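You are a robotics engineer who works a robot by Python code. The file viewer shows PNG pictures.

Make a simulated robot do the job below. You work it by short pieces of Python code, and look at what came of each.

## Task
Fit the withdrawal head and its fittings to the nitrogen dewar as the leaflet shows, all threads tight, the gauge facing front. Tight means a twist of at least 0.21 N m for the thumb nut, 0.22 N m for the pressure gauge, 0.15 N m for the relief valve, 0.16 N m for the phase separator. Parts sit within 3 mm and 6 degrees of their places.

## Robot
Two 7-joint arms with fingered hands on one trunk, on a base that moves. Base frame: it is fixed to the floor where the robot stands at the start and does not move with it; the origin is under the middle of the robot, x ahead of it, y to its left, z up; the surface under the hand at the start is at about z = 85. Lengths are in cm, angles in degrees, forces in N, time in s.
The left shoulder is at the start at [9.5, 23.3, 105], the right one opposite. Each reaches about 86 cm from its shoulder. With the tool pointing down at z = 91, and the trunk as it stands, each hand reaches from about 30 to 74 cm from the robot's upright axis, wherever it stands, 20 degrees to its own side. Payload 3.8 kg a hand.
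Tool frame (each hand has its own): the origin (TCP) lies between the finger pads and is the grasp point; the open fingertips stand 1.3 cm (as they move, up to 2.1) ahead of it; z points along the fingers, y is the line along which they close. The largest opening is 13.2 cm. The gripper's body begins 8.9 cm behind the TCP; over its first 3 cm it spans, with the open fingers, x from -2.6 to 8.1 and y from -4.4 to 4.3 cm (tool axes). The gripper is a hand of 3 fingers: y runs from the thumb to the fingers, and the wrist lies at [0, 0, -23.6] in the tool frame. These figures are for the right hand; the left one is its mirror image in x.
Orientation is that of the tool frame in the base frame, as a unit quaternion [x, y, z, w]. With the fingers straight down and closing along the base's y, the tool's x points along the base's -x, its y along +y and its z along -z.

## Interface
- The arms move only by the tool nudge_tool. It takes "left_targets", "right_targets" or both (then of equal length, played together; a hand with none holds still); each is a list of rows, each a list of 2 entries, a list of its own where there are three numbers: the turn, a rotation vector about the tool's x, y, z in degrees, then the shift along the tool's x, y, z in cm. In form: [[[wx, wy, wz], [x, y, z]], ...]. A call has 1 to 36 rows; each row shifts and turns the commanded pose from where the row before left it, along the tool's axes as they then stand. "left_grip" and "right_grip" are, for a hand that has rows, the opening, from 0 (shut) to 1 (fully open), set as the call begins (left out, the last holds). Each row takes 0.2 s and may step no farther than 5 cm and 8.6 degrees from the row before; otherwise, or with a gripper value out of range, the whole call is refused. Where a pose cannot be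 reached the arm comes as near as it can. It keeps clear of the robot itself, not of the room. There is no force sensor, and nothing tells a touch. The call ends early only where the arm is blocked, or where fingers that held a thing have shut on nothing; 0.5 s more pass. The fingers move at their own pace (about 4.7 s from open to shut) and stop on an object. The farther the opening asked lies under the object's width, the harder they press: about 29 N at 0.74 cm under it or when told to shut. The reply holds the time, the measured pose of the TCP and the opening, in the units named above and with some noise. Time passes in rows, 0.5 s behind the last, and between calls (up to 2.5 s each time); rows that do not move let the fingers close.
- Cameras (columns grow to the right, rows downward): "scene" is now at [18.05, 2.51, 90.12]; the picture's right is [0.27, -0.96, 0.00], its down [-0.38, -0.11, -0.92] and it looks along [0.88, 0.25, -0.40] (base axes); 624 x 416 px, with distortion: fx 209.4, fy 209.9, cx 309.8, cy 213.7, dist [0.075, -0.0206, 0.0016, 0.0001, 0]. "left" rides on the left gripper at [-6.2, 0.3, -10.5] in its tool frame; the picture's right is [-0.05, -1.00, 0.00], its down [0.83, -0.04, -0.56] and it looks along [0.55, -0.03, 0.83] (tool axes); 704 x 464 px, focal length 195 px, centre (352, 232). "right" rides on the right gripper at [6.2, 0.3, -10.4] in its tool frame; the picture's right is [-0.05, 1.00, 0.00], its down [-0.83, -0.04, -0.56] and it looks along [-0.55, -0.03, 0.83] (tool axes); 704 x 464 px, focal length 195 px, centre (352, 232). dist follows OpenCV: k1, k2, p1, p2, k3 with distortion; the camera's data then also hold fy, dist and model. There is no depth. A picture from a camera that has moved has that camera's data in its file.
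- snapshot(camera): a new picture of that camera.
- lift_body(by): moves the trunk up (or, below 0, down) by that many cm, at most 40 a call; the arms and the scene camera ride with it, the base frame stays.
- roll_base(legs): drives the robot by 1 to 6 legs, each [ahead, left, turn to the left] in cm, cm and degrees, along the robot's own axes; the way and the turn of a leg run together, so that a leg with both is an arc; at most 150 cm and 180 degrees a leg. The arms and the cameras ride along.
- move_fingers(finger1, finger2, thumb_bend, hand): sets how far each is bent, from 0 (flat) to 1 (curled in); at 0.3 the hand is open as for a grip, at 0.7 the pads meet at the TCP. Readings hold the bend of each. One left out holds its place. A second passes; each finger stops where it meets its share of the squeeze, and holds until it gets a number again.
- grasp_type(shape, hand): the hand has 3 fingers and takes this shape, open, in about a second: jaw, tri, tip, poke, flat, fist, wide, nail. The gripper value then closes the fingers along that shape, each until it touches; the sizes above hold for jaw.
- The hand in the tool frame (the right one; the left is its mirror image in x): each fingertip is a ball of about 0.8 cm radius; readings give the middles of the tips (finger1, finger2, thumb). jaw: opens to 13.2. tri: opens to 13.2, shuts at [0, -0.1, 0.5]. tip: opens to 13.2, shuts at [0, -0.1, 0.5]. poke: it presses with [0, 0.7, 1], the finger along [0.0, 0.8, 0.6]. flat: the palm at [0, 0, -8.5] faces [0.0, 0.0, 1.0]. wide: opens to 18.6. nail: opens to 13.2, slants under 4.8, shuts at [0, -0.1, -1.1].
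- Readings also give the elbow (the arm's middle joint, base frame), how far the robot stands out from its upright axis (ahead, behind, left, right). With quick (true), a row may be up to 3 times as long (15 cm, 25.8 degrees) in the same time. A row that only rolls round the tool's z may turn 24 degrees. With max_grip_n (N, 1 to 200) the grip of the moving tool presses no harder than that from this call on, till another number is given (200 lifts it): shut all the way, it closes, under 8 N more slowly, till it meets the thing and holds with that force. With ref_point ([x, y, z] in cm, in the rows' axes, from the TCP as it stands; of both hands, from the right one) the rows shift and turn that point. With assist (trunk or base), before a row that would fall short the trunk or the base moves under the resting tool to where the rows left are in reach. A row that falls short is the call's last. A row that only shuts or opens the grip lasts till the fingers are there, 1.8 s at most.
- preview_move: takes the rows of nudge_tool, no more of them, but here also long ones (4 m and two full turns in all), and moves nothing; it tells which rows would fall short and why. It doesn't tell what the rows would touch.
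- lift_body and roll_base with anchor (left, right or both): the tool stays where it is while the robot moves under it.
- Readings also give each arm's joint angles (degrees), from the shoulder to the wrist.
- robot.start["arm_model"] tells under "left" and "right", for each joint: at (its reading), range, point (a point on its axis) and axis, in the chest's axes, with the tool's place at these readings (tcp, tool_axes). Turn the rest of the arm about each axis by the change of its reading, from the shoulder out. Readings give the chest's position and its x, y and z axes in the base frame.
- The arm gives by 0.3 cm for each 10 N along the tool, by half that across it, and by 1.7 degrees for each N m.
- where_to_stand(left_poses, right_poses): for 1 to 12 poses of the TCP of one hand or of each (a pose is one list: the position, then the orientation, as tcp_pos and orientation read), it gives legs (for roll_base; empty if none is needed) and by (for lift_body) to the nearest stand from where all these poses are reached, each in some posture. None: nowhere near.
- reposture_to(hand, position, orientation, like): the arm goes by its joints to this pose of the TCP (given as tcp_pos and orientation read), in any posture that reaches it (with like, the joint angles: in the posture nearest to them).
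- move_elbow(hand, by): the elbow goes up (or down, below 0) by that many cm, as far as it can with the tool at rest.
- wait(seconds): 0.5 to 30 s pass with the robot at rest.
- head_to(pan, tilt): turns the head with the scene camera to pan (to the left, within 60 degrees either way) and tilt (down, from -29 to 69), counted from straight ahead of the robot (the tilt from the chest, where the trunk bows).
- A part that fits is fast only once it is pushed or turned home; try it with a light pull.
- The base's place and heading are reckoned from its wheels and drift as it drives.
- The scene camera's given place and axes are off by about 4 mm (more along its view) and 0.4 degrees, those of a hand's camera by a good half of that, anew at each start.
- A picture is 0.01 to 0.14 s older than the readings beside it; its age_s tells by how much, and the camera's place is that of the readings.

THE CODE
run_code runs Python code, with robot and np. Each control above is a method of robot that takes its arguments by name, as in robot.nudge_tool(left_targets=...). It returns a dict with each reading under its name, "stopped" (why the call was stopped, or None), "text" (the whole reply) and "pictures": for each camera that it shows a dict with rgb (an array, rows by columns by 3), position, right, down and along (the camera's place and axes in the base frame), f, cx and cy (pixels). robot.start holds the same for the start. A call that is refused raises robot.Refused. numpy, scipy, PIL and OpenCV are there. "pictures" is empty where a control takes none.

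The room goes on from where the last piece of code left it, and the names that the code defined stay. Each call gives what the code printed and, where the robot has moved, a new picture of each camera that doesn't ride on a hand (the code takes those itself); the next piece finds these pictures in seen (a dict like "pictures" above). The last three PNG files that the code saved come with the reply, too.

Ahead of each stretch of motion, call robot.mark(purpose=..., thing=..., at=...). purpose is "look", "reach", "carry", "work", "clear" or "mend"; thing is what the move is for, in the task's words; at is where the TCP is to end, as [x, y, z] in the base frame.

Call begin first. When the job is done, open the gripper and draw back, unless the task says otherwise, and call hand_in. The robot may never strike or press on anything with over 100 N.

Request:
begin()

```text
The code runs in /workdir/runs/start0.
t: 0.0
left_tcp_pos: [54.5, 26.78, 104.76]
left_orientation: [0.0, 1.0, 0.0, 0.0]
left_gripper_width: 13.19
left_shape: jaw
left_bend: [0.3, 0.3, 0.3]
left_fingertips: [[-1.15, 7.37, 0.51], [1.23, 7.37, 0.53], [0.02, -7.55, 0.45]]
left_joint angles: [128.1, 72.2, -63.2, 81.9, -75.8, 115.2, -46.4]
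left_elbow: [33.13, 43.13, 115.03]
right_tcp_pos: [36.39, -8.28, 102.73]
right_orientation: [0.001, 1.0, -0.001, 0.0]
right_gripper_width: 13.2
right_shape: jaw
right_bend: [0.3, 0.3, 0.3]
right_fingertips: [[1.18, 7.39, 0.47], [-1.25, 7.4, 0.43], [0.04, -7.58, 0.36]]
right_joint angles: [124.7, 53.7, -45.3, 117.1, 118.4, -113.9, 10.7]
right_elbow: [38.58, -34.86, 112.82]
trunk travel left (down, up): [-34.1, 14.1]
robot x, y, heading: [0.11, 0.21, 0.0]
stands out: [63.1, 28.0, 50.1, 42.1]
chest position: [4.82, 0.02, 104.02]
chest axes: [[0.8678, 0.0, -0.497], [0.0, 1.0, 0.0], [0.497, 0.0, 0.8678]]
head pan, tilt: [15.5, 23.4]
at 0 s; pictures: scene
```

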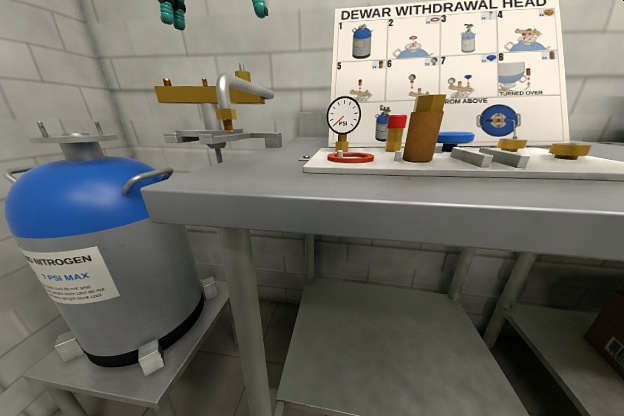

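```python
import numpy as np, cv2, json
from PIL import Image
print({k:(v if k not in('pictures','text') else '...') for k,v in robot.start.items()})
def save(p,name,scale=2):
    im=Image.fromarray(p['rgb'])
    if scale!=1: im=im.resize((int(im.width*scale),int(im.height*scale)),Image.LANCZOS)
    im.save(name)
P={}
for c in ['scene','left','right']:
    r=robot.snapshot(camera=c)
    p=r['pictures'][c]; P[c]=p
    print(c,{k:v for k,v in p.items() if k!='rgb'})
    save(p,c+'.png')
```

```text
{'stopped': None, 'text': '...', 't': 0.0, 'left_tcp_pos': [54.5, 26.78, 104.76], 'left_orientation': [0.0, 1.0, 0.0, 0.0], 'left_gripper_width': 13.19, 'left_shape': 'jaw', 'left_bend': [0.3, 0.3, 0.3], 'left_fingertips': [[-1.15, 7.37, 0.51], [1.23, 7.37, 0.53], [0.02, -7.55, 0.45]], 'left_joint angles': [128.1, 72.2, -63.2, 81.9, -75.8, 115.2, -46.4], 'left_elbow': [33.13, 43.13, 115.03], 'right_tcp_pos': [36.39, -8.28, 102.73], 'right_orientation': [0.001, 1.0, -0.001, 0.0], 'right_gripper_width': 13.2, 'right_shape': 'jaw', 'right_bend': [0.3, 0.3, 0.3], 'right_fingertips': [[1.18, 7.39, 0.47], [-1.25, 7.4, 0.43], [0.04, -7.58, 0.36]], 'right_joint angles': [124.7, 53.7, -45.3, 117.1, 118.4, -113.9, 10.7], 'right_elbow': [38.58, -34.86, 112.82], 'trunk travel left (down, up)': [-34.1, 14.1], 'robot x, y, heading': [0.11, 0.21, 0.0], 'stands out': [63.1, 28.0, 50.1, 42.1], 'chest position': [4.82, 0.02, 104.02], 'chest axes': [[0.8678, 0.0, -0.497], [0.0, 1.0, 0.0], [0.497, 0.0, 0.8678]], 'head pan, tilt': [15.5, 23.4], 'pictures': '...', 'arm_model': {'left': {'at': [128.09, 72.22, -63.17, 81.85, -75.83, 115.16, -46.41], 'range': [[-66.0, 170.0], [-23.0, 147.0], [-147.0, 147.0], [2.0, 144.0], [-164.0, 164.0], [-115.0, 115.0], [-172.0, 172.0]], 'point': [[2.0, 17.39, 0.0],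 [3.61, 23.32, 3.15], [7.97, 29.88, 8.76], [19.03, 43.04, 23.68], [23.63, 39.39, 31.74], [30.87, 26.78, 45.81], [33.61, 26.78, 41.03]], 'axis': [[0.0, -0.9553, -0.2955], [-0.6169, -0.2326, 0.7519], [-0.451, -0.6784, -0.5799], [0.8416, -0.1071, -0.5293], [-0.3579, 0.6234, -0.6952], [0.5981, 0.7248, 0.342], [-0.4968, 0.0005, 0.8678]], 'slides': [False, False, False, False, False, False, False], 'tcp': [42.62, 26.77, 25.3], 'tool_axes': [[-0.8678, -0.0008, -0.4968], [-0.0005, 1.0, -0.0008], [0.4968, -0.0005, -0.8678]]}, 'right': {'at': [124.65, 53.68, -45.26, 117.08, 118.39, -113.87, 10.74], 'range': [[-66.0, 170.0], [-23.0, 147.0], [-147.0, 147.0], [2.0, 144.0], [-164.0, 164.0], [-115.0, 115.0], [-172.0, 172.0]], 'point': [[2.0, -17.39, 0.0], [3.68, -23.35, 3.06], [10.07, -27.53, 8.98], [24.84, -34.98, 24.62], [23.2, -26.5, 29.61], [16.16, -8.32, 35.02], [18.89, -8.32, 30.25]], 'axis': [[0.0, -0.9553, 0.2955], [0.5686, -0.2431, -0.7859], [0.6614, -0.4331, 0.6124], [-0.7482, -0.4383, 0.4981], [-0.348, 0.8985, 0.2677], [0.8527, 0.1846, 0.4888], [0.4972, 0.0007, -0.8676]], 'slides': [False, False, False, False, False, False, False], 'tcp': [27.91, -8.3, 14.52], 'tool_axes': [[-0.8676, 0.0018, -0.4972], [0.0012, 1.0, 0.0015], [0.4972, 0.0007, -0.8676]]}}}
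scene {'position': array([18.05,  2.51, 90.12]), 'right': array([ 0.2681, -0.9634,  0.    ]), 'down': array([-0.3829, -0.1065, -0.9176]), 'along': array([ 0.884 ,  0.246 , -0.3974]), 'f': 209.4, 'cx': 309.8, 'cy': 213.7, 'fy': 209.9, 'dist': array([ 0.075 , -0.0206,  0.0016,  0.0001,  0.    ]), 'model': 'radial', 'age_s': 0.024}
left {'position': array([ 60.52,  27.26, 115.09]), 'right': array([ 5.440e-02, -9.985e-01,  6.000e-04]), 'down': array([-0.8301, -0.0449,  0.5559]), 'along': array([-0.555 , -0.0308, -0.8312]), 'f': 195.3, 'cx': 352.0, 'cy': 232.0, 'age_s': 0.03}
right {'position': array([ 29.93,  -7.99, 113.26]), 'right': array([5.440e-02, 9.986e-01, 2.000e-04]), 'down': array([ 0.8302, -0.0454,  0.5556]), 'along': array([ 0.5548, -0.03  , -0.8314]), 'f': 195.3, 'cx': 352.0, 'cy': 232.0, 'age_s': 0.033}
at 0 s; pictures: scene.png, left.png, right.png
```

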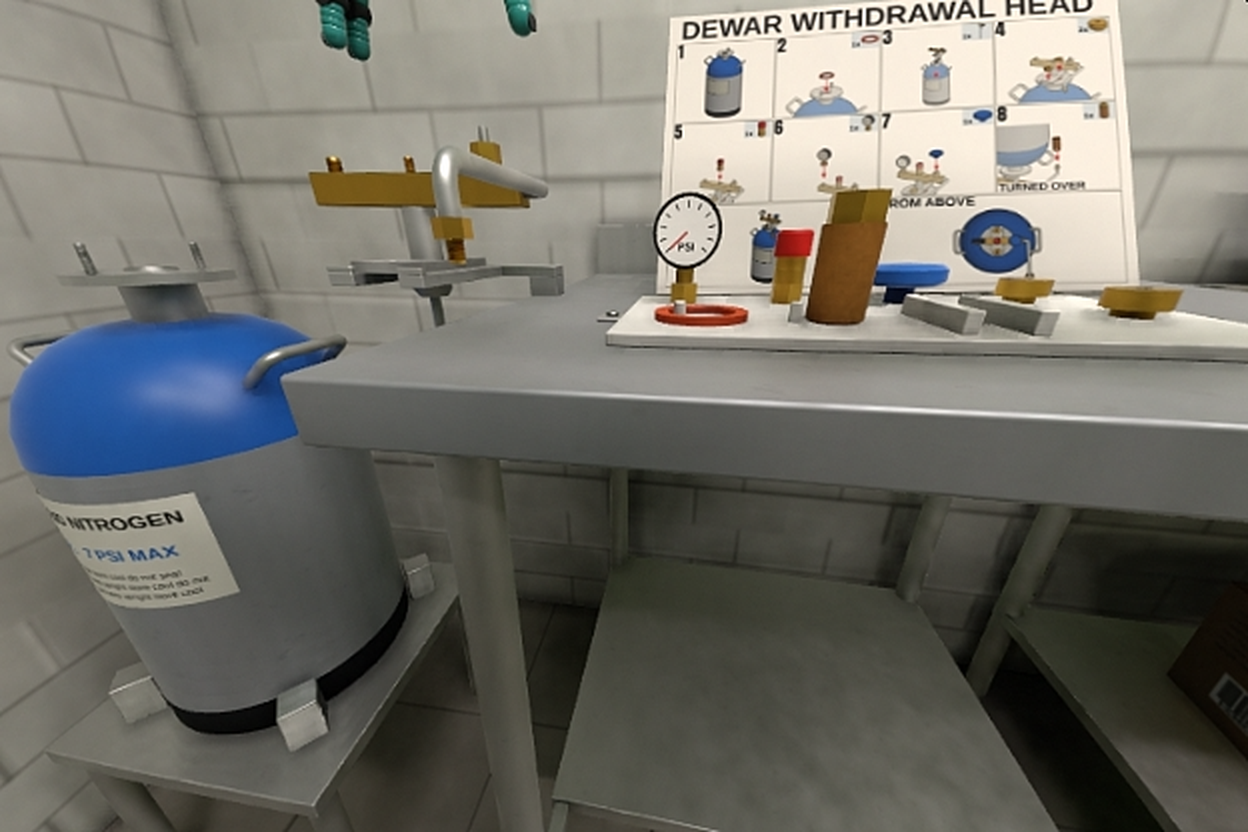

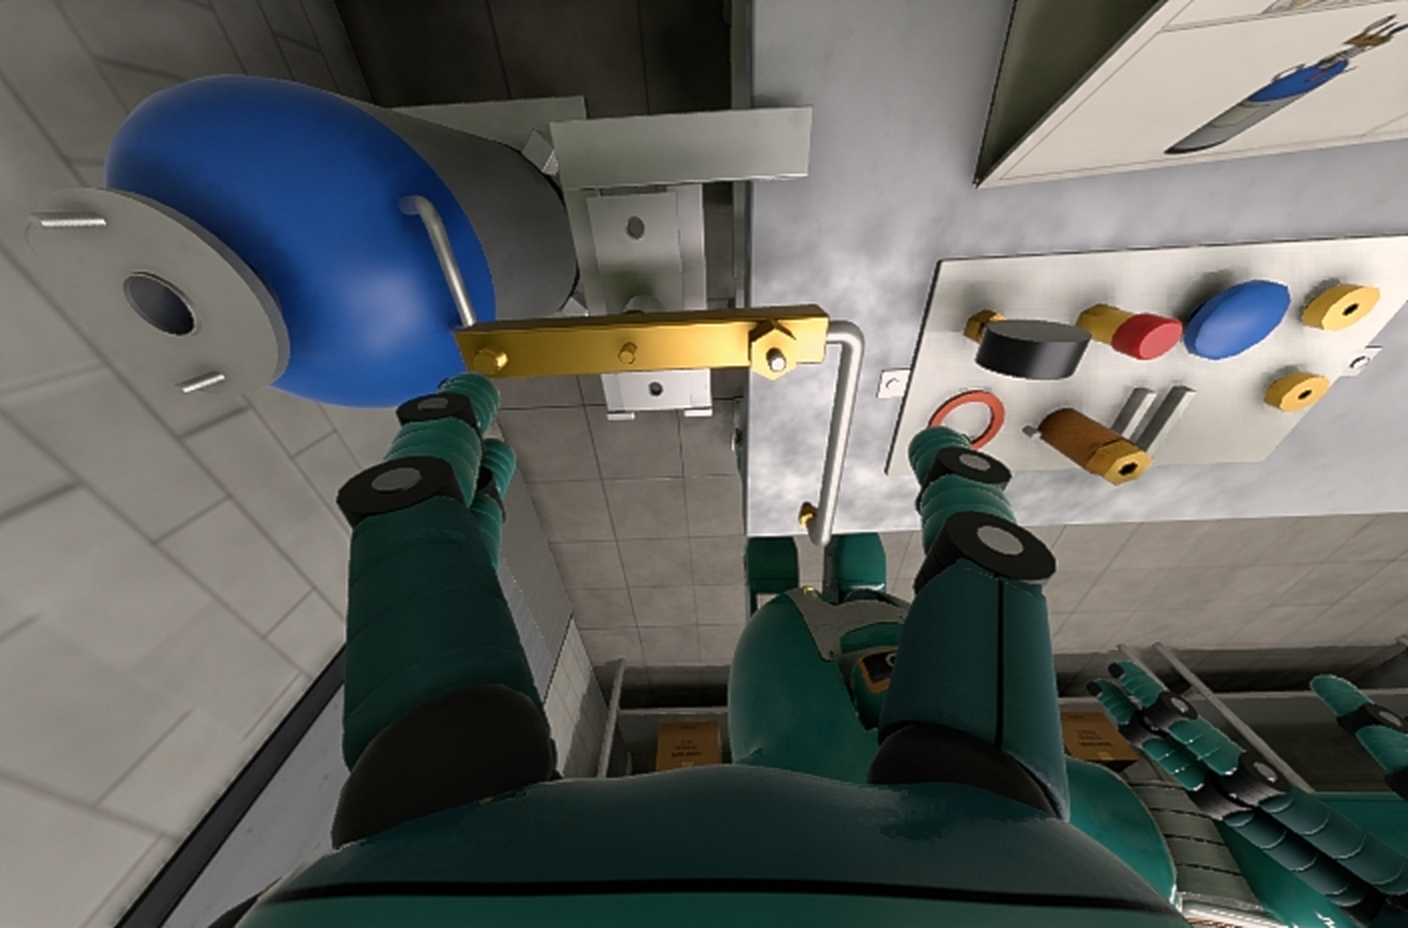

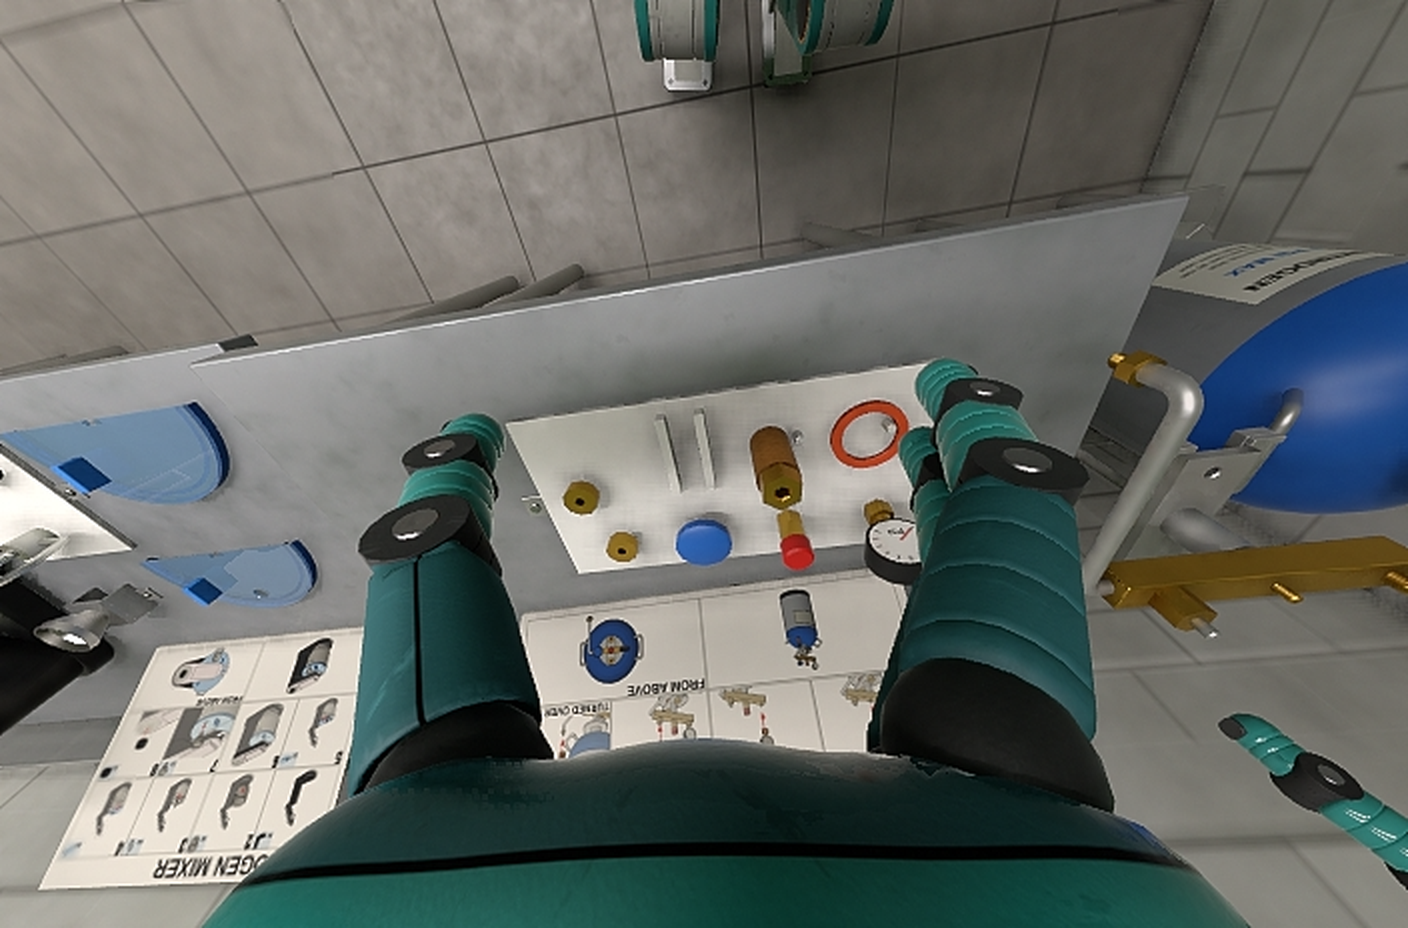

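```python
def snap(c,n=1):
    acc=None
    for i in range(n):
        p=robot.snapshot(camera=c)['pictures'][c]
        acc=p['rgb'].astype(float) if acc is None else acc+p['rgb']
    p=dict(p); p['rgb']=np.clip(acc/n+0.5,0,255).astype(np.uint8)
    return p
def crop(p,x0,y0,x1,y1,name,s=6,grid=False):
    im=Image.fromarray(p['rgb'][y0:y1,x0:x1]).resize(((x1-x0)*s,(y1-y0)*s),Image.BICUBIC)
    if grid:
        from PIL import ImageDraw
        d=ImageDraw.Draw(im)
        st=grid if grid is not True else 10
        for x in range((x0//st+1)*st,x1,st):
            X=(x-x0+0.5)*s; d.line([(X,0),(X,8)],fill=(255,0,255)); d.text((X+2,8),str(x),fill=(255,0,255))
        for y in range((y0//st+1)*st,y1,st):
            Y=(y-y0+0.5)*s; d.line([(0,Y),(8,Y)],fill=(255,0,255)); d.text((10,Y-5),str(y),fill=(255,0,255))
    im.save(name)
S0=snap('scene',8)
crop(S0,325,0,575,150,'leaf.png',6)
L0=snap('left',6); R0=snap('right',6)
crop(S0,300,80,624,190,'tray.png',5)
crop(S0,20,50,300,190,'head.png',5)
```

```text
at 0 s; pictures: leaf.png, tray.png, head.png
```

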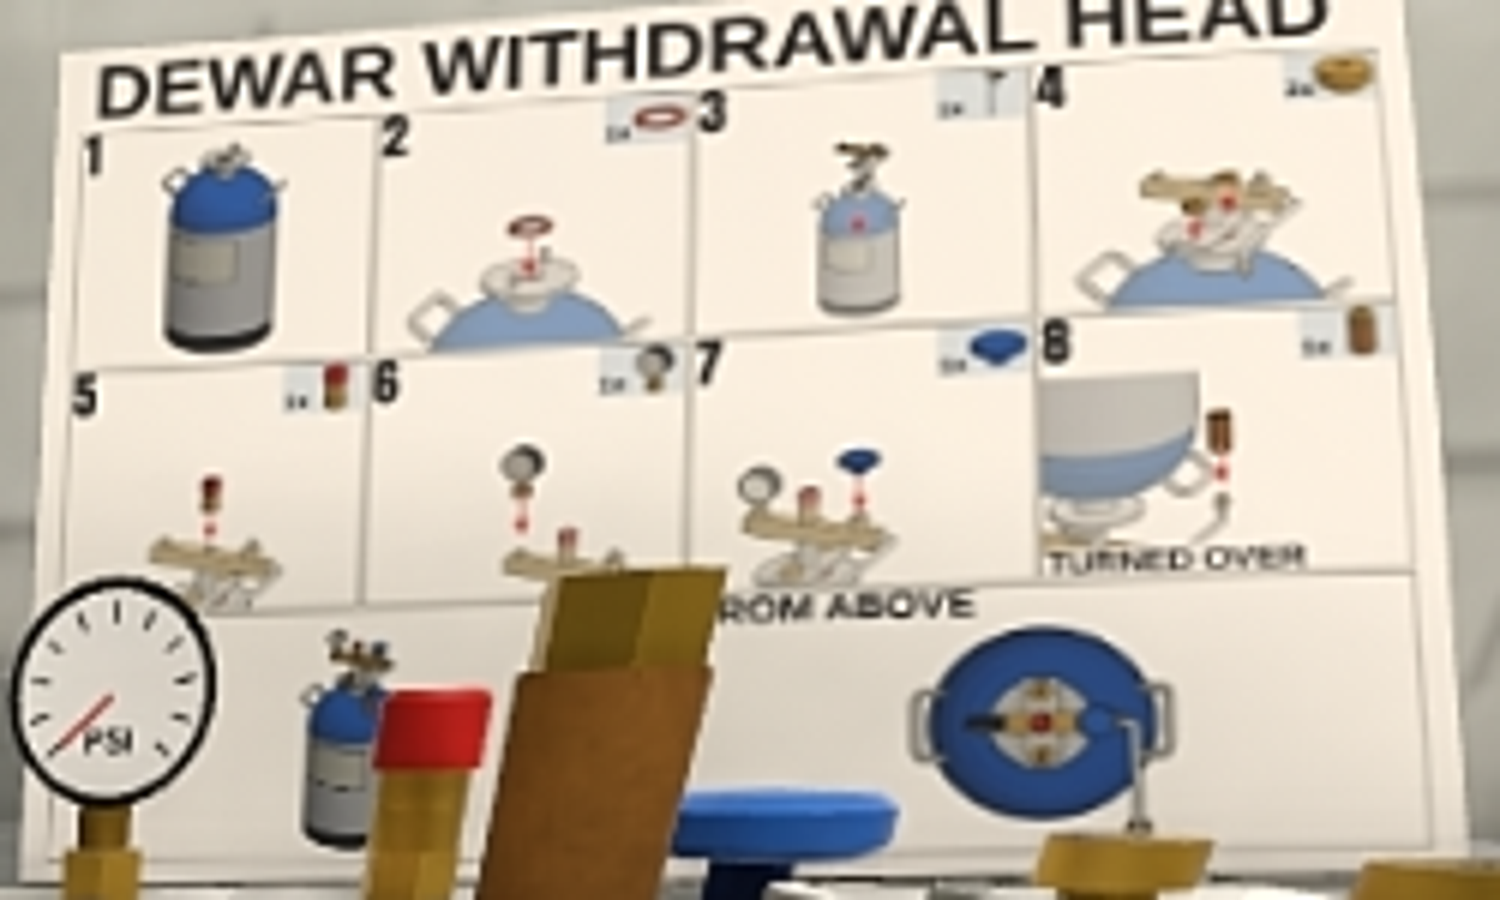

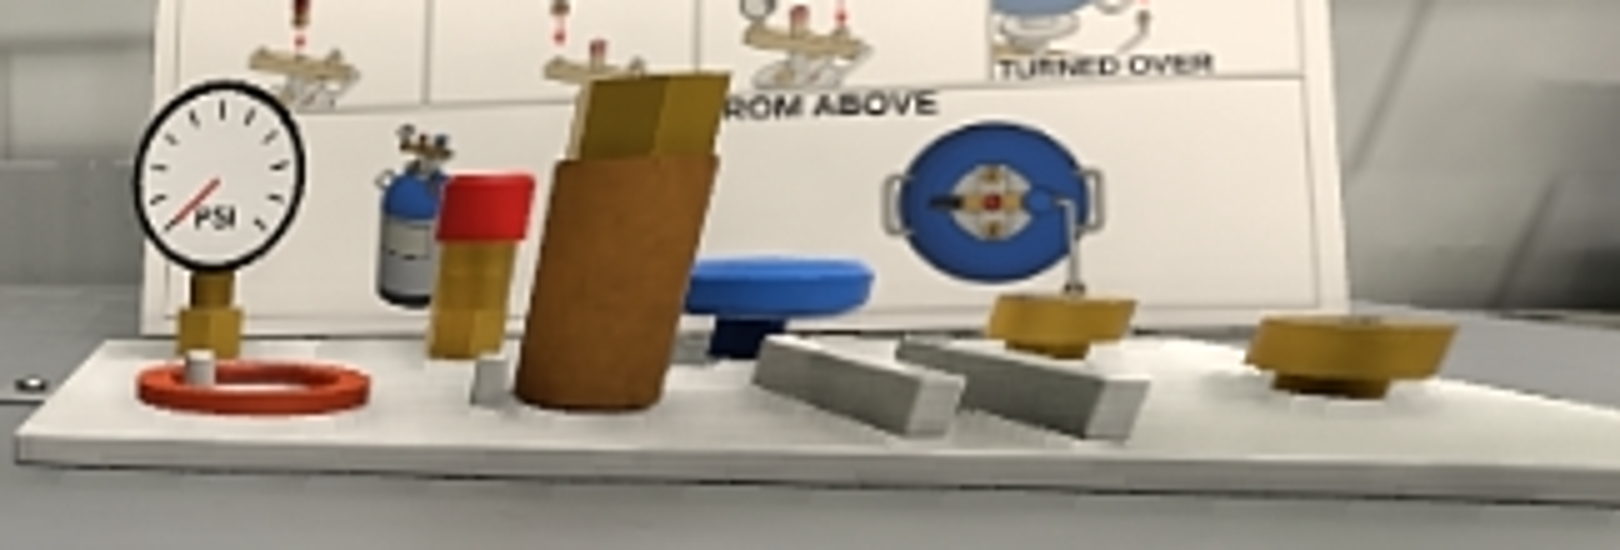

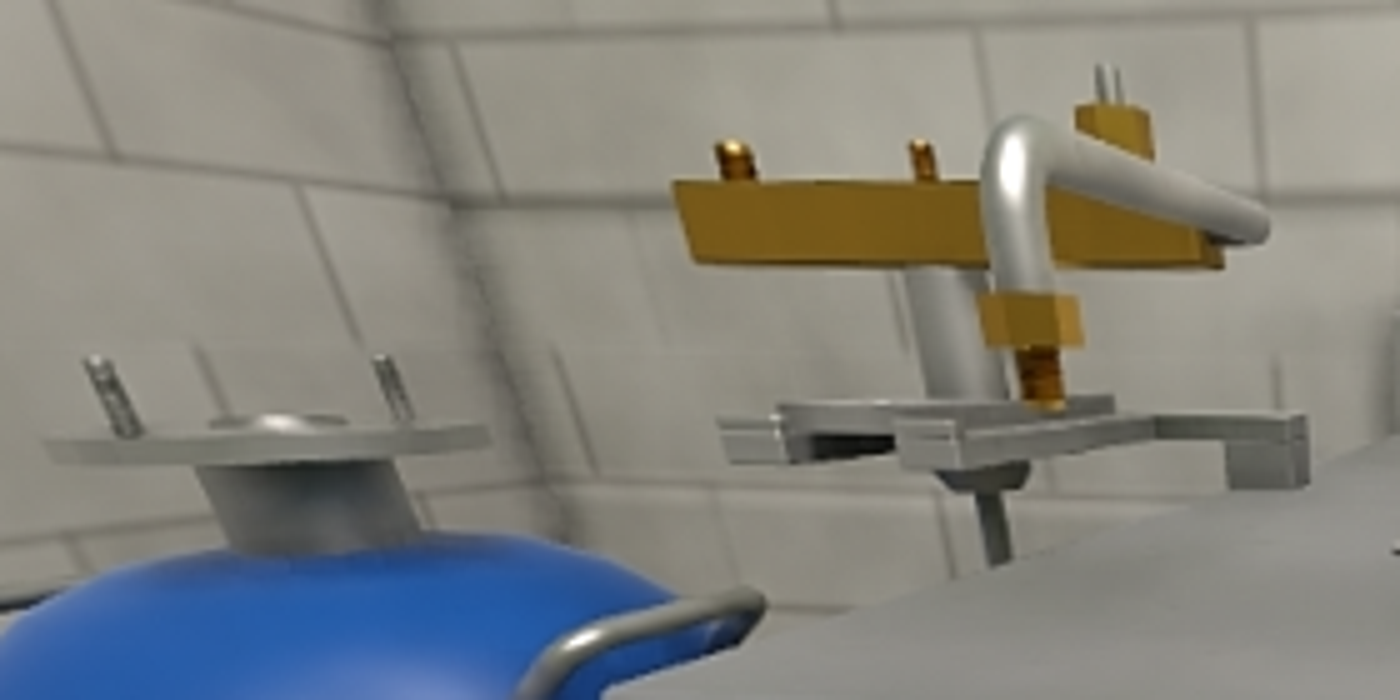

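```python
crop(L0,0,60,180,220,'a.png',7,True)
crop(L0,210,40,460,290,'b.png',5,True)
crop(L0,430,105,704,255,'c.png',6,True)
```

```text
at 0 s; pictures: a.png, b.png, c.png
```

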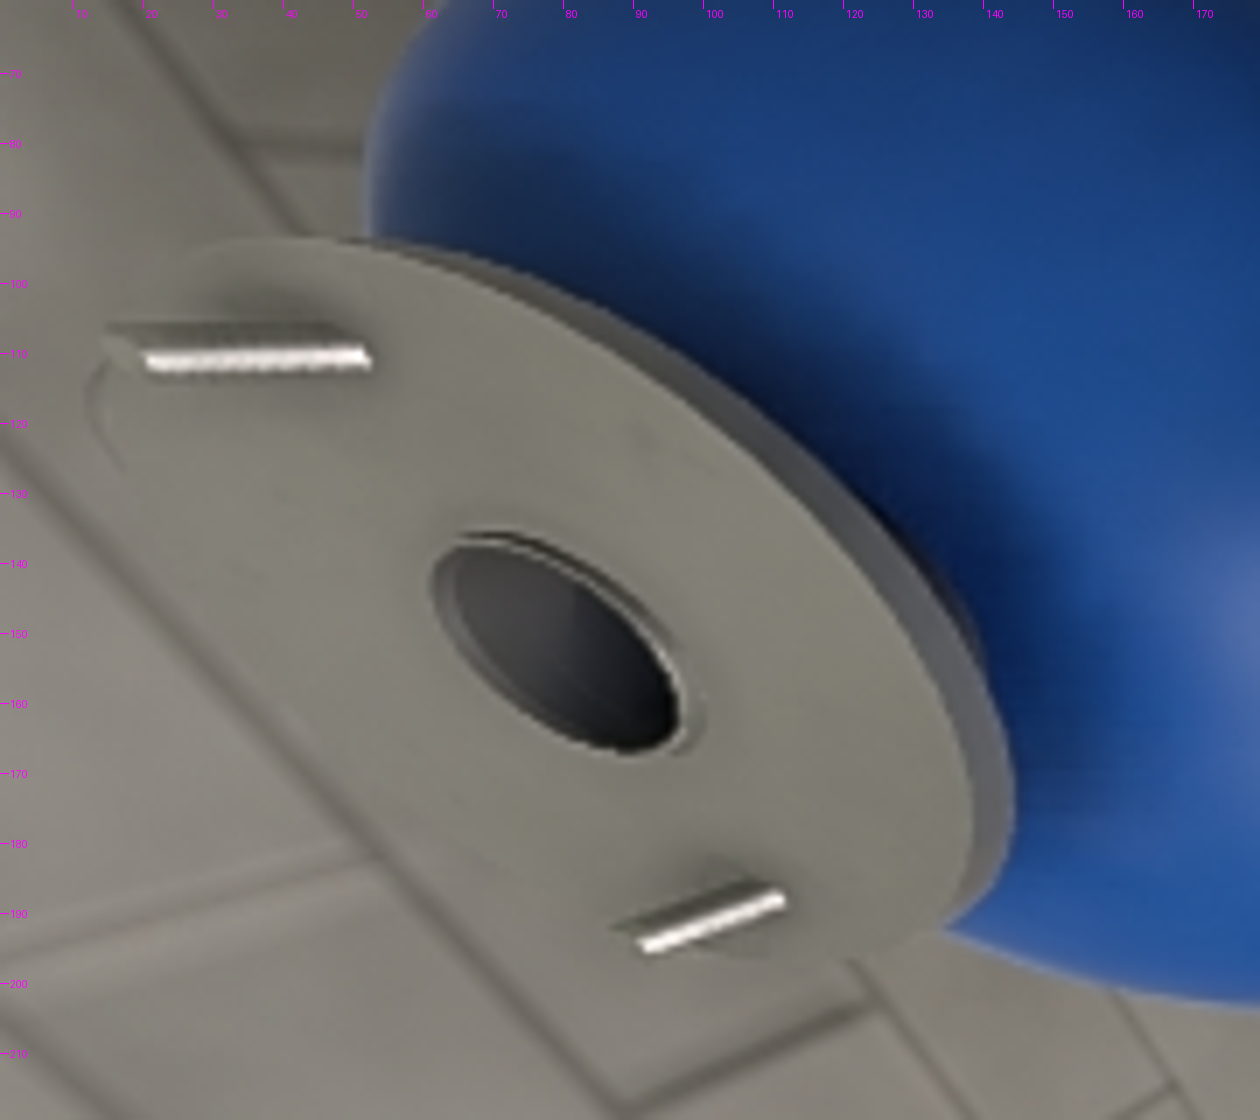

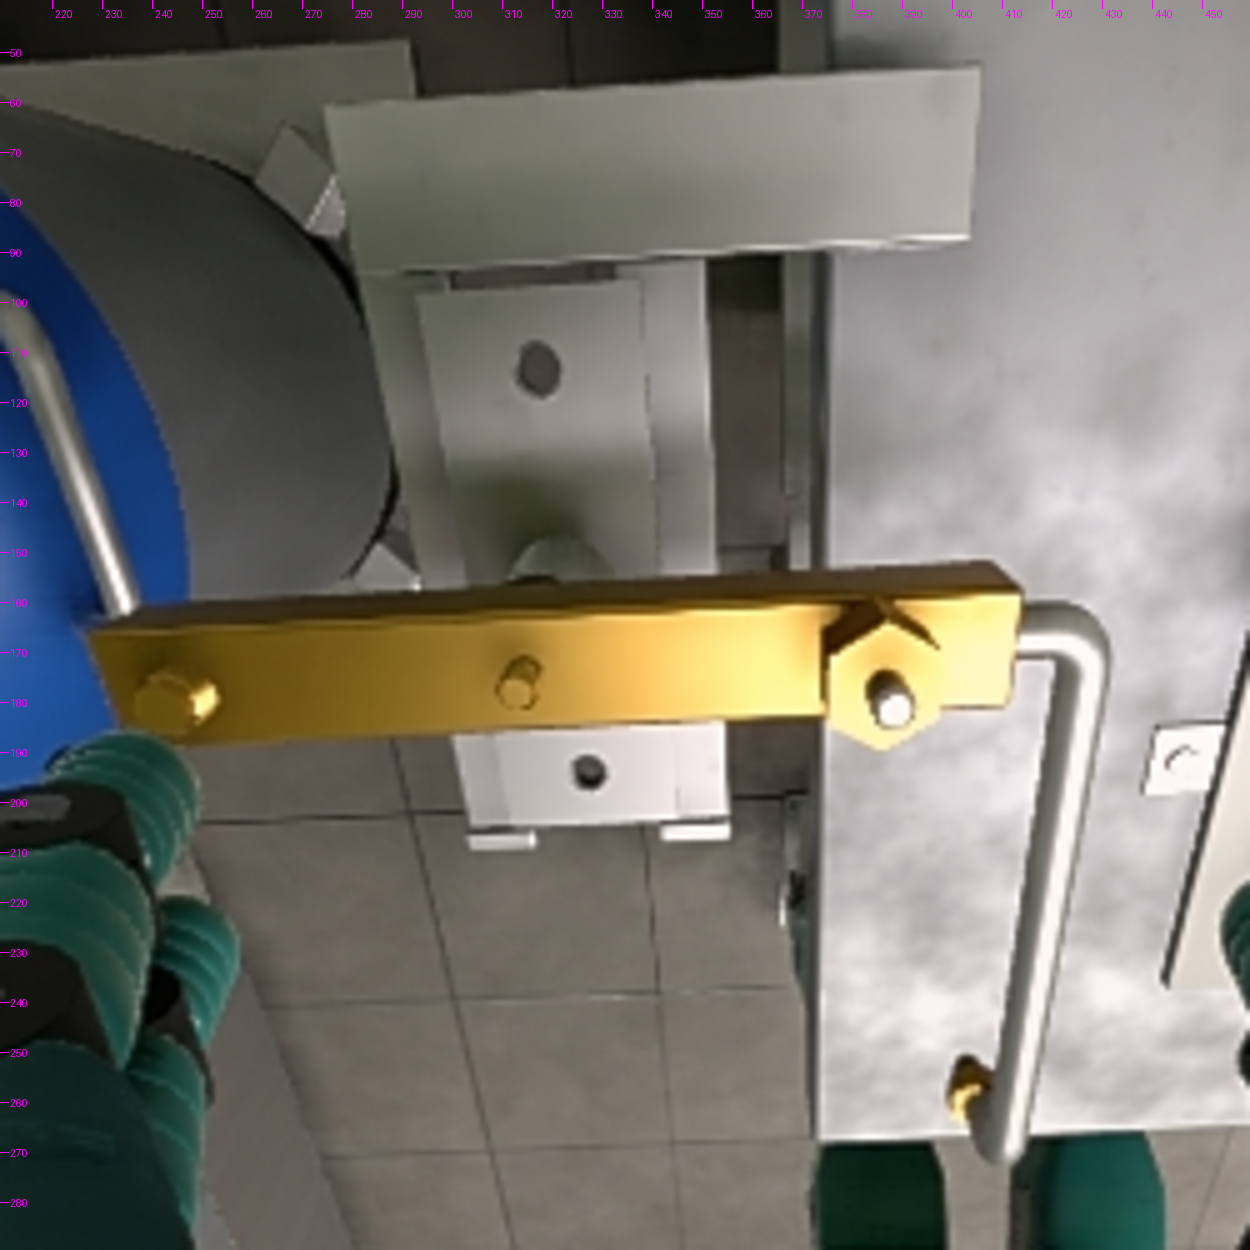

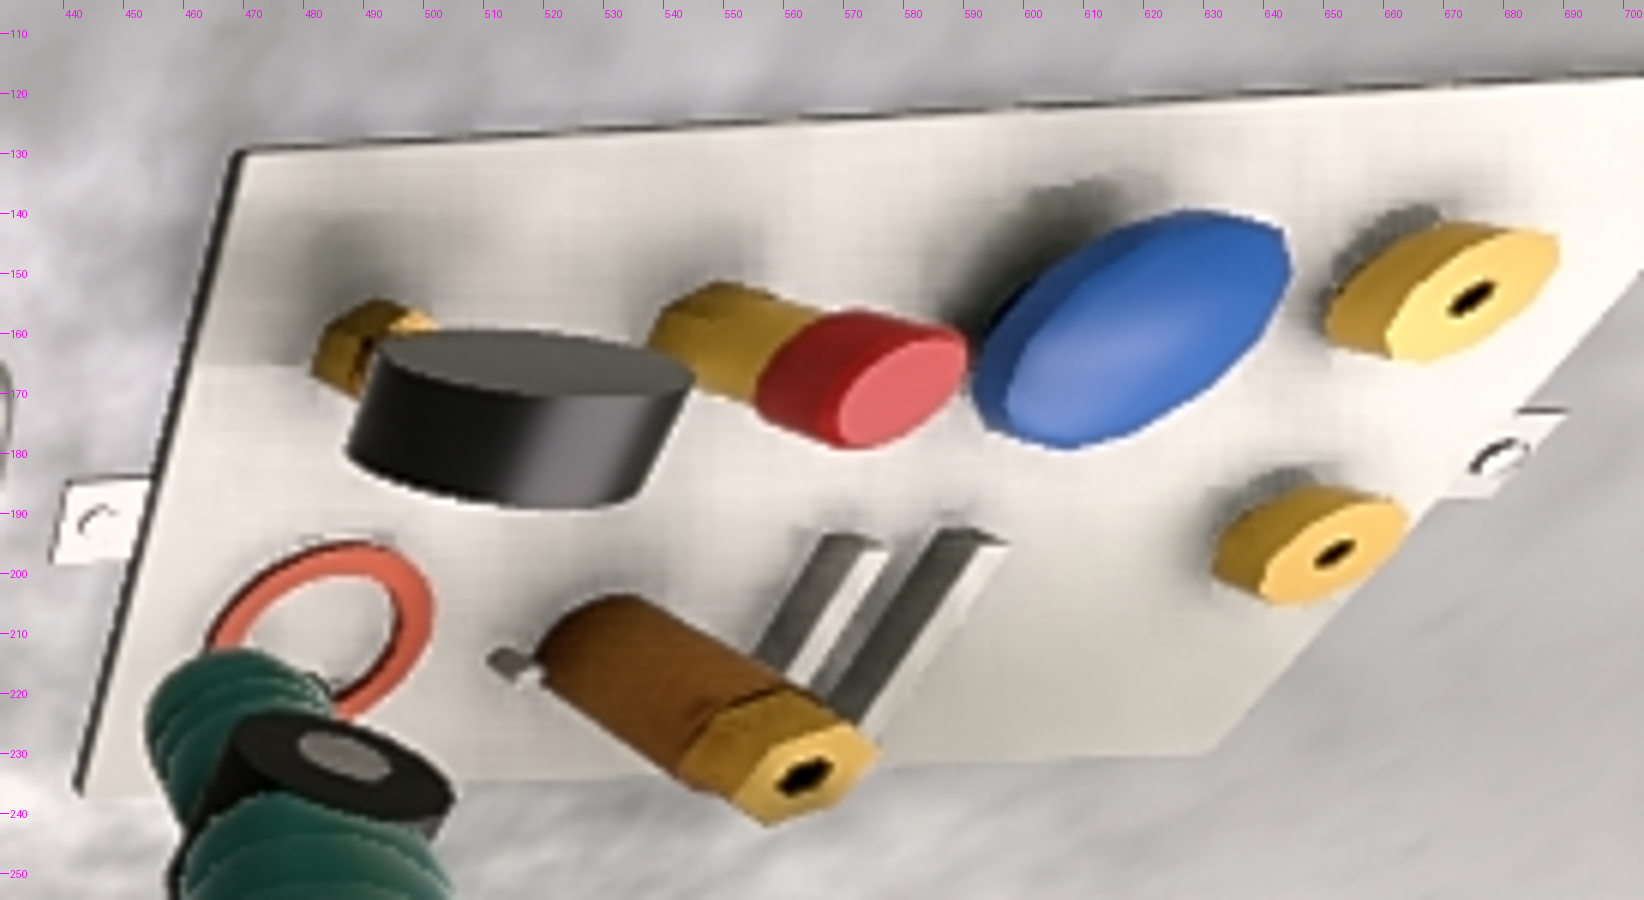

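```python
crop(R0,245,170,485,310,'a.png',6,True)
crop(R0,520,150,704,340,'b.png',6,True)
crop(S0,150,130,330,416,'c.png',4,True)
```

```text
at 0 s; pictures: a.png, b.png, c.png
```

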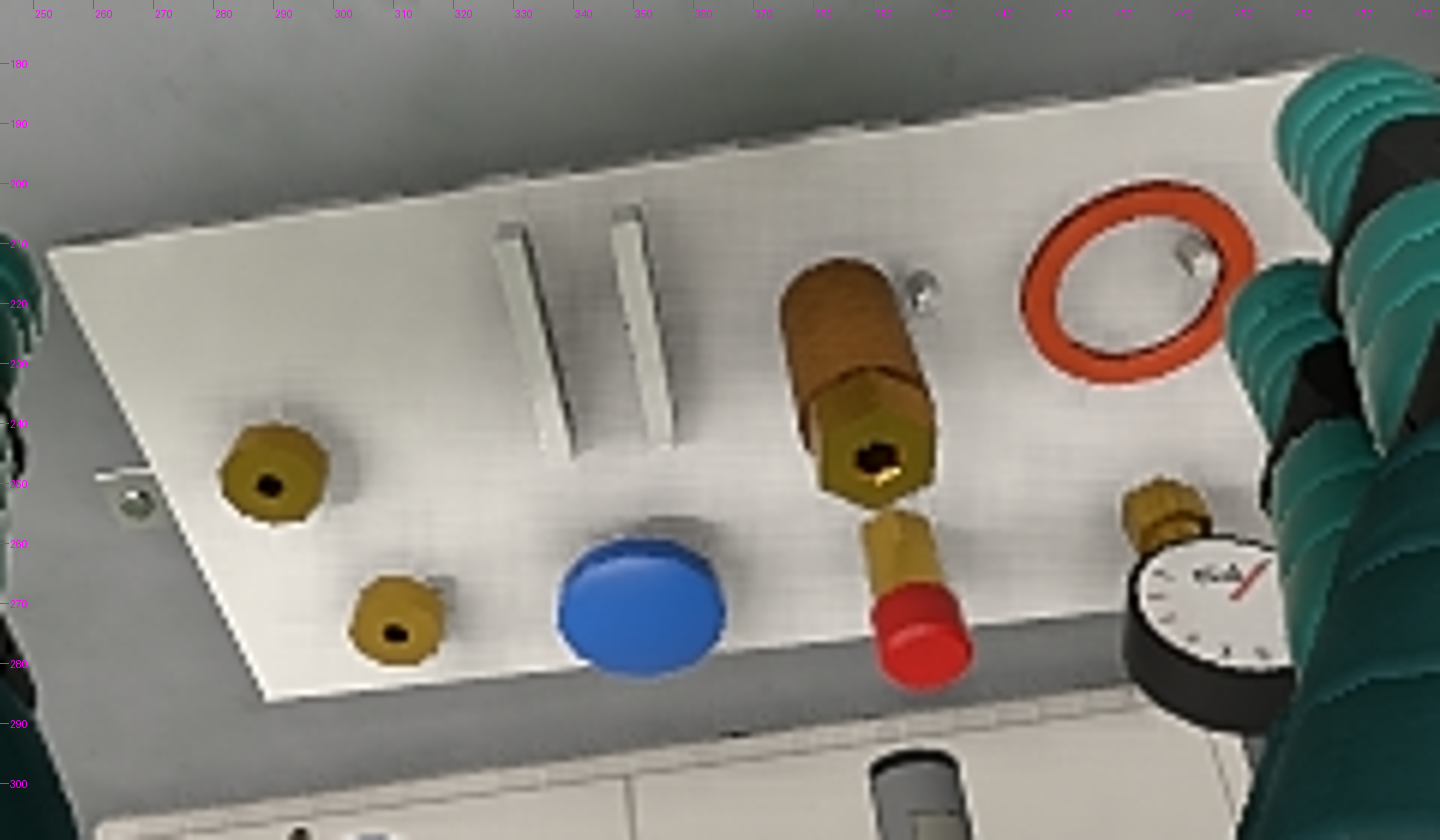

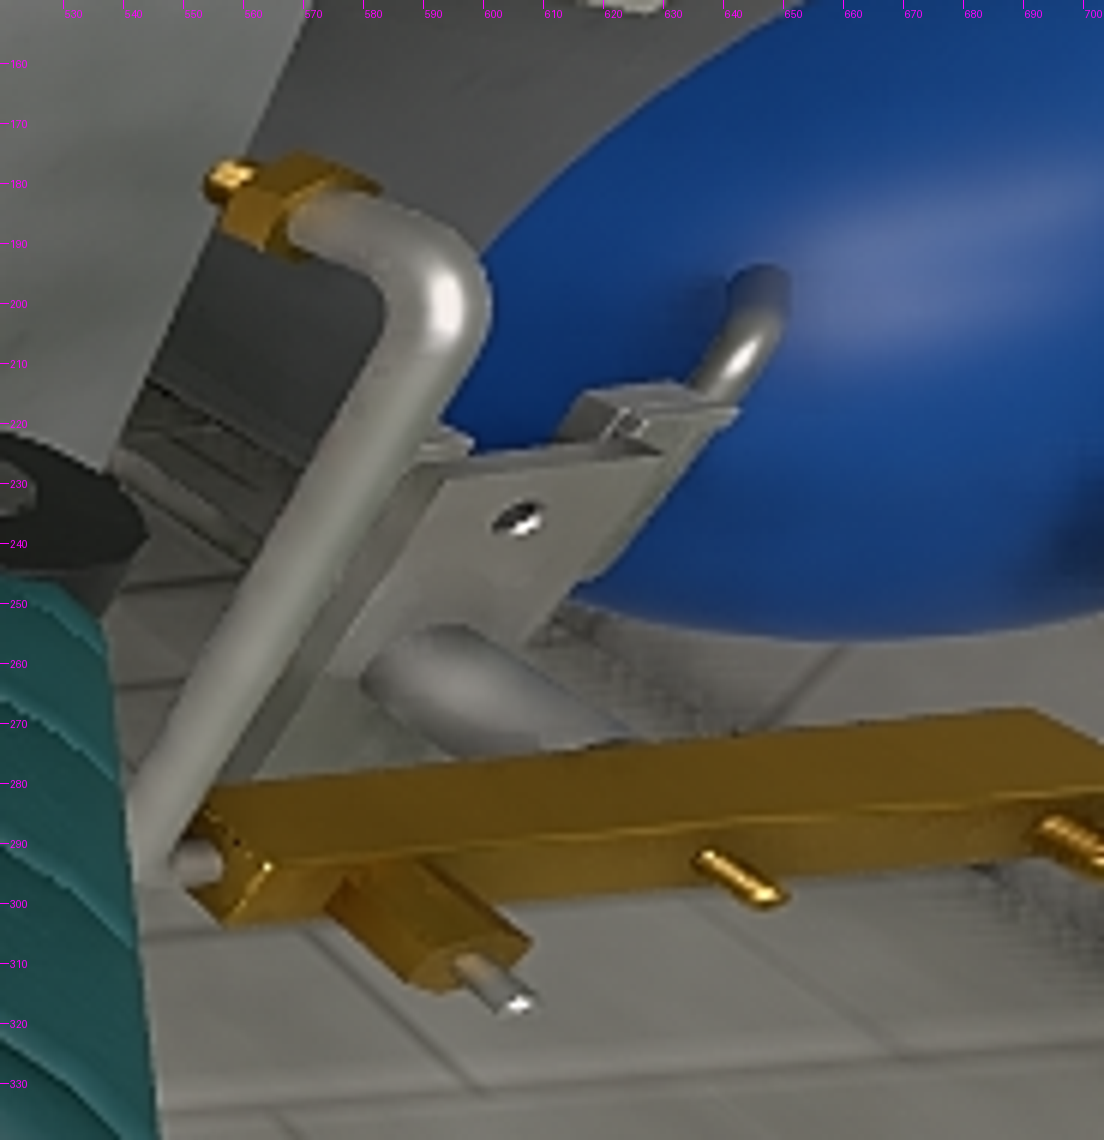

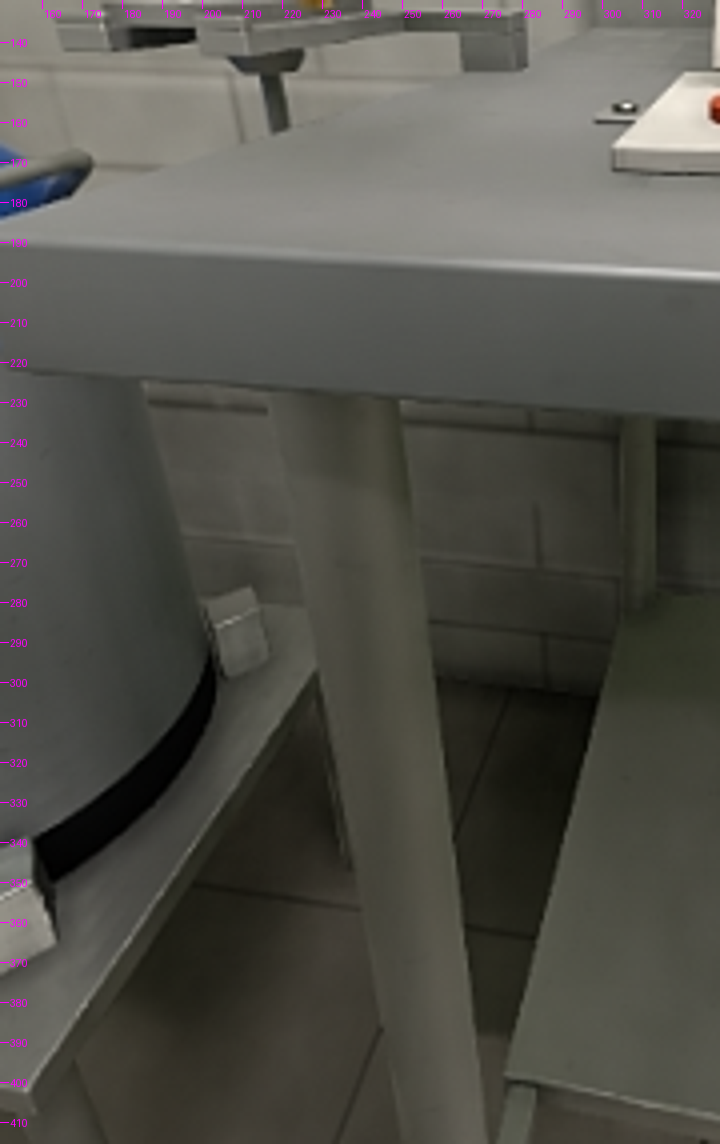

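```python
from scipy.spatial.transform import Rotation as Rot
from scipy.optimize import least_squares
np.set_printoptions(precision=2,suppress=True,linewidth=160)
def camR(p): 
    R=np.array([p['right'],p['down'],p['along']],float).T
    U,_,Vt=np.linalg.svd(R); return U@Vt
def Kd(p):
    return np.array([[p['f'],0,p['cx']],[0,p.get('fy',p['f']),p['cy']],[0,0,1.]]), np.array(p.get('dist',np.zeros(5)),float)
def ray(p,u,v):
    K,d=Kd(p)
    xy=cv2.undistortPointsIter(np.array([[[u,v]]],float),K,d,None,None,(3,50,1e-9))[0,0]
    r=camR(p)@np.array([xy[0],xy[1],1.]); return np.array(p['position'],float), r/np.linalg.norm(r)
def proj(p,X):
    X=np.atleast_2d(np.array(X,float)); K,d=Kd(p)
    Xc=(X-np.array(p['position']))@camR(p)
    uv,_=cv2.projectPoints(Xc,np.zeros(3),np.zeros(3),K,d); return uv[:,0,:]
def tri(*obs,show=None):
    A=np.zeros((3,3));b=np.zeros(3)
    for p,u,v in obs:
        o,r=ray(p,u,v); M=np.eye(3)-np.outer(r,r); A+=M; b+=M@o
    X=np.linalg.solve(A,b)
    if show is not None: print(show,X,[tuple(np.round(proj(p,X)[0]-[u,v],1).tolist()) for p,u,v in obs])
    return X
def onz(p,u,v,z):
    o,r=ray(p,u,v); return o+r*(z-o[2])/r[2]
def cp(x0,y0,s): return lambda X,Y:(X/s+x0-0.5,Y/s+y0-0.5)
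sh=cp(20,50,5); st=cp(300,80,5); la=cp(0,60,7); lb=cp(210,40,5); lc=cp(430,105,6); ra=cp(245,170,6); rb=cp(520,150,6)
F={
'studF_top':[(S0,*sh(95,360)),(L0,*la(632,938))],
'studB_top':[(S0,*sh(386,358)),(L0,*la(128,350))],
'studF_bot':[(S0,*sh(128,436)),(L0,*la(765,893))],
'studB_bot':[(S0,*sh(406,420)),(L0,*la(345,346))],
'gstud_top':[(S0,*sh(733,143)),(L0,*lb(165,706))],
'rstud_top':[(S0,*sh(920,142)),(L0,*lb(517,692)),(R0,*rb(772,900))],
'stem_top':[(S0,*sh(1107,65)),(L0,*lb(895,710)),(R0,*rb(520,1003))],
'outlet_bot':[(S0,*sh(1046,408)),(L0,*lb(968,1075)),(R0,*rb(222,180))],
'holeF':[(L0,*lb(589,772)),(R0,*rb(518,519))],
'nutF_top':[(S0,*st(1360,320)),(L0,*lc(1334,553)),(R0,*ra(269,485))],
'nutB_top':[(S0,*st(1067,298)),(L0,*lc(1472,298)),(R0,*ra(395,633))],
'sep_top':[(S0,*st(655,76)),(L0,*lc(805,777)),(R0,*ra(878,461))],
'relief_top':[(S0,*st(490,177)),(L0,*lc(903,387)),(R0,*ra(925,655))],
'wheel_top':[(S0,*st(765,259)),(L0,*lc(1150,335)),(R0,*ra(641,616))],
'trayFL':[(S0,*st(17,432)),(L0,*lc(83,797))],
'trayFR':[(L0,*lc(1208,752)),(R0,*ra(47,252))],
'trayBL':[(S0,*st(108,341)),(L0,*lc(245,153))],
'bar_FRT':[(L0,*lb(1008,706)),(R0,*rb(270,865))],
'bar_BRT':[(L0,*lb(1020,594)),(R0,*rb(228,925))],
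'ring':[(S0,*st(254,375)),(R0,*ra(1140,285)),(L0,*lc(322,640))],
'pin2':[(S0,*st(490,357)),(L0,*lc(528,675)),(R0,*ra(925,298))],
}
X0={k:tri(*v,show=k) for k,v in F.items()}
```

```text
studF_top [47.85 63.23 89.41] [(0.0, 0.0), (-0.0, 0.0)]
studB_top [57.78 64.17 89.51] [(-0.2, -0.1), (0.3, -0.2)]
studF_bot [47.81 63.31 86.76] [(-0.2, -0.1), (0.1, -0.2)]
studB_bot [57.73 64.25 86.85] [(0.1, 0.0), (-0.1, 0.1)]
gstud_top [53.4  37.69 96.43] [(0.9, 0.6), (-0.8, 1.0)]
rstud_top [54.15 30.77 96.46] [(1.5, 0.4), (-0.8, 0.2), (1.6, -0.5)]
stem_top [54.82 23.83 98.37] [(1.8, 0.8), (-1.2, 0.4), (2.2, 0.1)]
outlet_bot [39.27 17.29 89.24] [(1.0, -0.9), (-0.0, -0.9), (1.6, -1.4)]
holeF [49.26 30.18 88.58] [(0.1, -0.2), (0.3, -0.1)]
nutF_top [ 50.85 -19.32  87.3 ] [(7.4, 1.6), (0.4, 0.5), (3.4, 1.8)]
nutB_top [ 56.92 -16.78  87.29] [(5.1, 1.3), (0.2, 0.4), (2.9, 1.4)]
sep_top [46.65 -3.24 92.43] [(4.3, 1.0), (-0.6, 0.0), (2.9, 1.1)]
relief_top [55.05 -1.12 90.72] [(3.4, 1.3), (-1.6, 0.5), (2.8, 1.6)]
wheel_top [55.81 -8.94 88.25] [(3.9, 2.6), (-0.1, 1.2), (3.2, 2.2)]
trayFL [40.63  9.46 85.74] [(1.2, -0.4), (-0.8, 0.0)]
trayFR [ 43.79 -24.84  85.18] [(0.3, -0.0), (0.1, -0.1)]
trayBL [58.19 11.39 85.81] [(0.5, -0.3), (-0.9, 0.1)]
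bar_FRT [54.02 20.71 95.21] [(0.2, -0.2), (0.2, -0.1)]
bar_BRT [56.27 20.95 95.2 ] [(0.5, -0.4), (0.4, -0.2)]
ring [46.28  4.64 86.07] [(2.5, 2.1), (1.7, 1.8), (-1.1, 1.2)]
pin2 [45.95 -1.02 86.71] [(4.5, 1.9), (-0.9, 0.5), (3.0, 1.6)]
at 0 s; pictures: none, as the robot has not moved
```

```python
for z in [85,80,70,60,55,50,45,40]: print(z,proj(S0,[54.15,30.77,z]))
print('feet',onz(R0,345,45,3),onz(R0,395,42,3))
print('table FL corner',tri((S0,141,188),(L0,373,267),(R0,594,98),show='c'))
print('table FR',onz(R0,96,183,85))
print('stand BR corner',tri((S0,228,281),(L0,291,47),show='c'))
for z in [40,45,50]: print('stand',z,onz(S0,157,403,z),onz(S0,24,376,z),onz(L0,291,47,z))
for i in range(4):
    r=robot.snapshot(camera='right'); p=r['pictures']['right']
    print(p['position'],p['along'],p['right'],{k:v for k,v in r.items() if k not in('pictures','text')})
print(r['text'])
q=[0,1,0,0]
pts=[[50.85,-19.3,87],[56.9,-16.8,87],[57.8,64.2,89],[52.1,70.8,100],[37.9,50.3,88]]
for h in ['left','right']:
    try:
        r=robot.where_to_stand(**{h+'_poses':[p+q for p in pts]}); print(h,r['text'])
    except Exception as e: print(e)
print([m for m in dir(robot) if not m.startswith('_')])
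```

```text
85 [[218.36 150.41]]
80 [[222.98 176.34]]
70 [[230.59 221.12]]
60 [[236.63 258.93]]
55 [[239.22 275.84]]
50 [[241.59 291.65]]
45 [[243.77 306.49]]
40 [[245.78 320.46]]
feet [10.35 -9.8   3.  ] [10.57 10.81  3.  ]
c [31.33 21.16 84.7 ] [(-0.6, 1.2), (0.0, 0.7), (-1.1, 1.6)]
table FL corner [31.33 21.16 84.7 ]
table FR [ 37.94 -46.62  85.  ]
c [72.13 47.81 34.91] [(5.1, -0.9), (-4.4, 4.3)]
stand BR corner [72.13 47.81 34.91]
stand 40 [34.08 37.39 40.  ] [30.61 68.81 40.  ] [72.37 45.15 40.  ]
stand 45 [32.48 33.91 45.  ] [29.36 62.19 45.  ] [71.58 43.96 45.  ]
stand 50 [30.88 30.43 50.  ] [28.11 55.58 50.  ] [70.79 42.77 50.  ]
[ 29.93  -7.99 113.26] [ 0.55 -0.03 -0.83] [0.05 1.   0.  ] {'stopped': None, 'taken': ''}
[ 29.93  -7.99 113.26] [ 0.55 -0.03 -0.83] [0.05 1.   0.  ] {'stopped': None, 'taken': ''}
[ 29.93  -7.99 113.26] [ 0.55 -0.03 -0.83] [0.05 1.   0.  ] {'stopped': None, 'taken': ''}
[ 29.93  -7.99 113.26] [ 0.55 -0.03 -0.83] [0.05 1.   0.  ] {'stopped': None, 'taken': ''}
taken
left legs: [[7.5, 7.5, 0.0], [0.0, 0.0, -30.0]]
by: 0.0
right legs: [[7.5, 30.0, 0.0], [0.0, 0.0, 60.0]]
by: 0.0
['Refused', 'start']
at 0 s; pictures: scene
```

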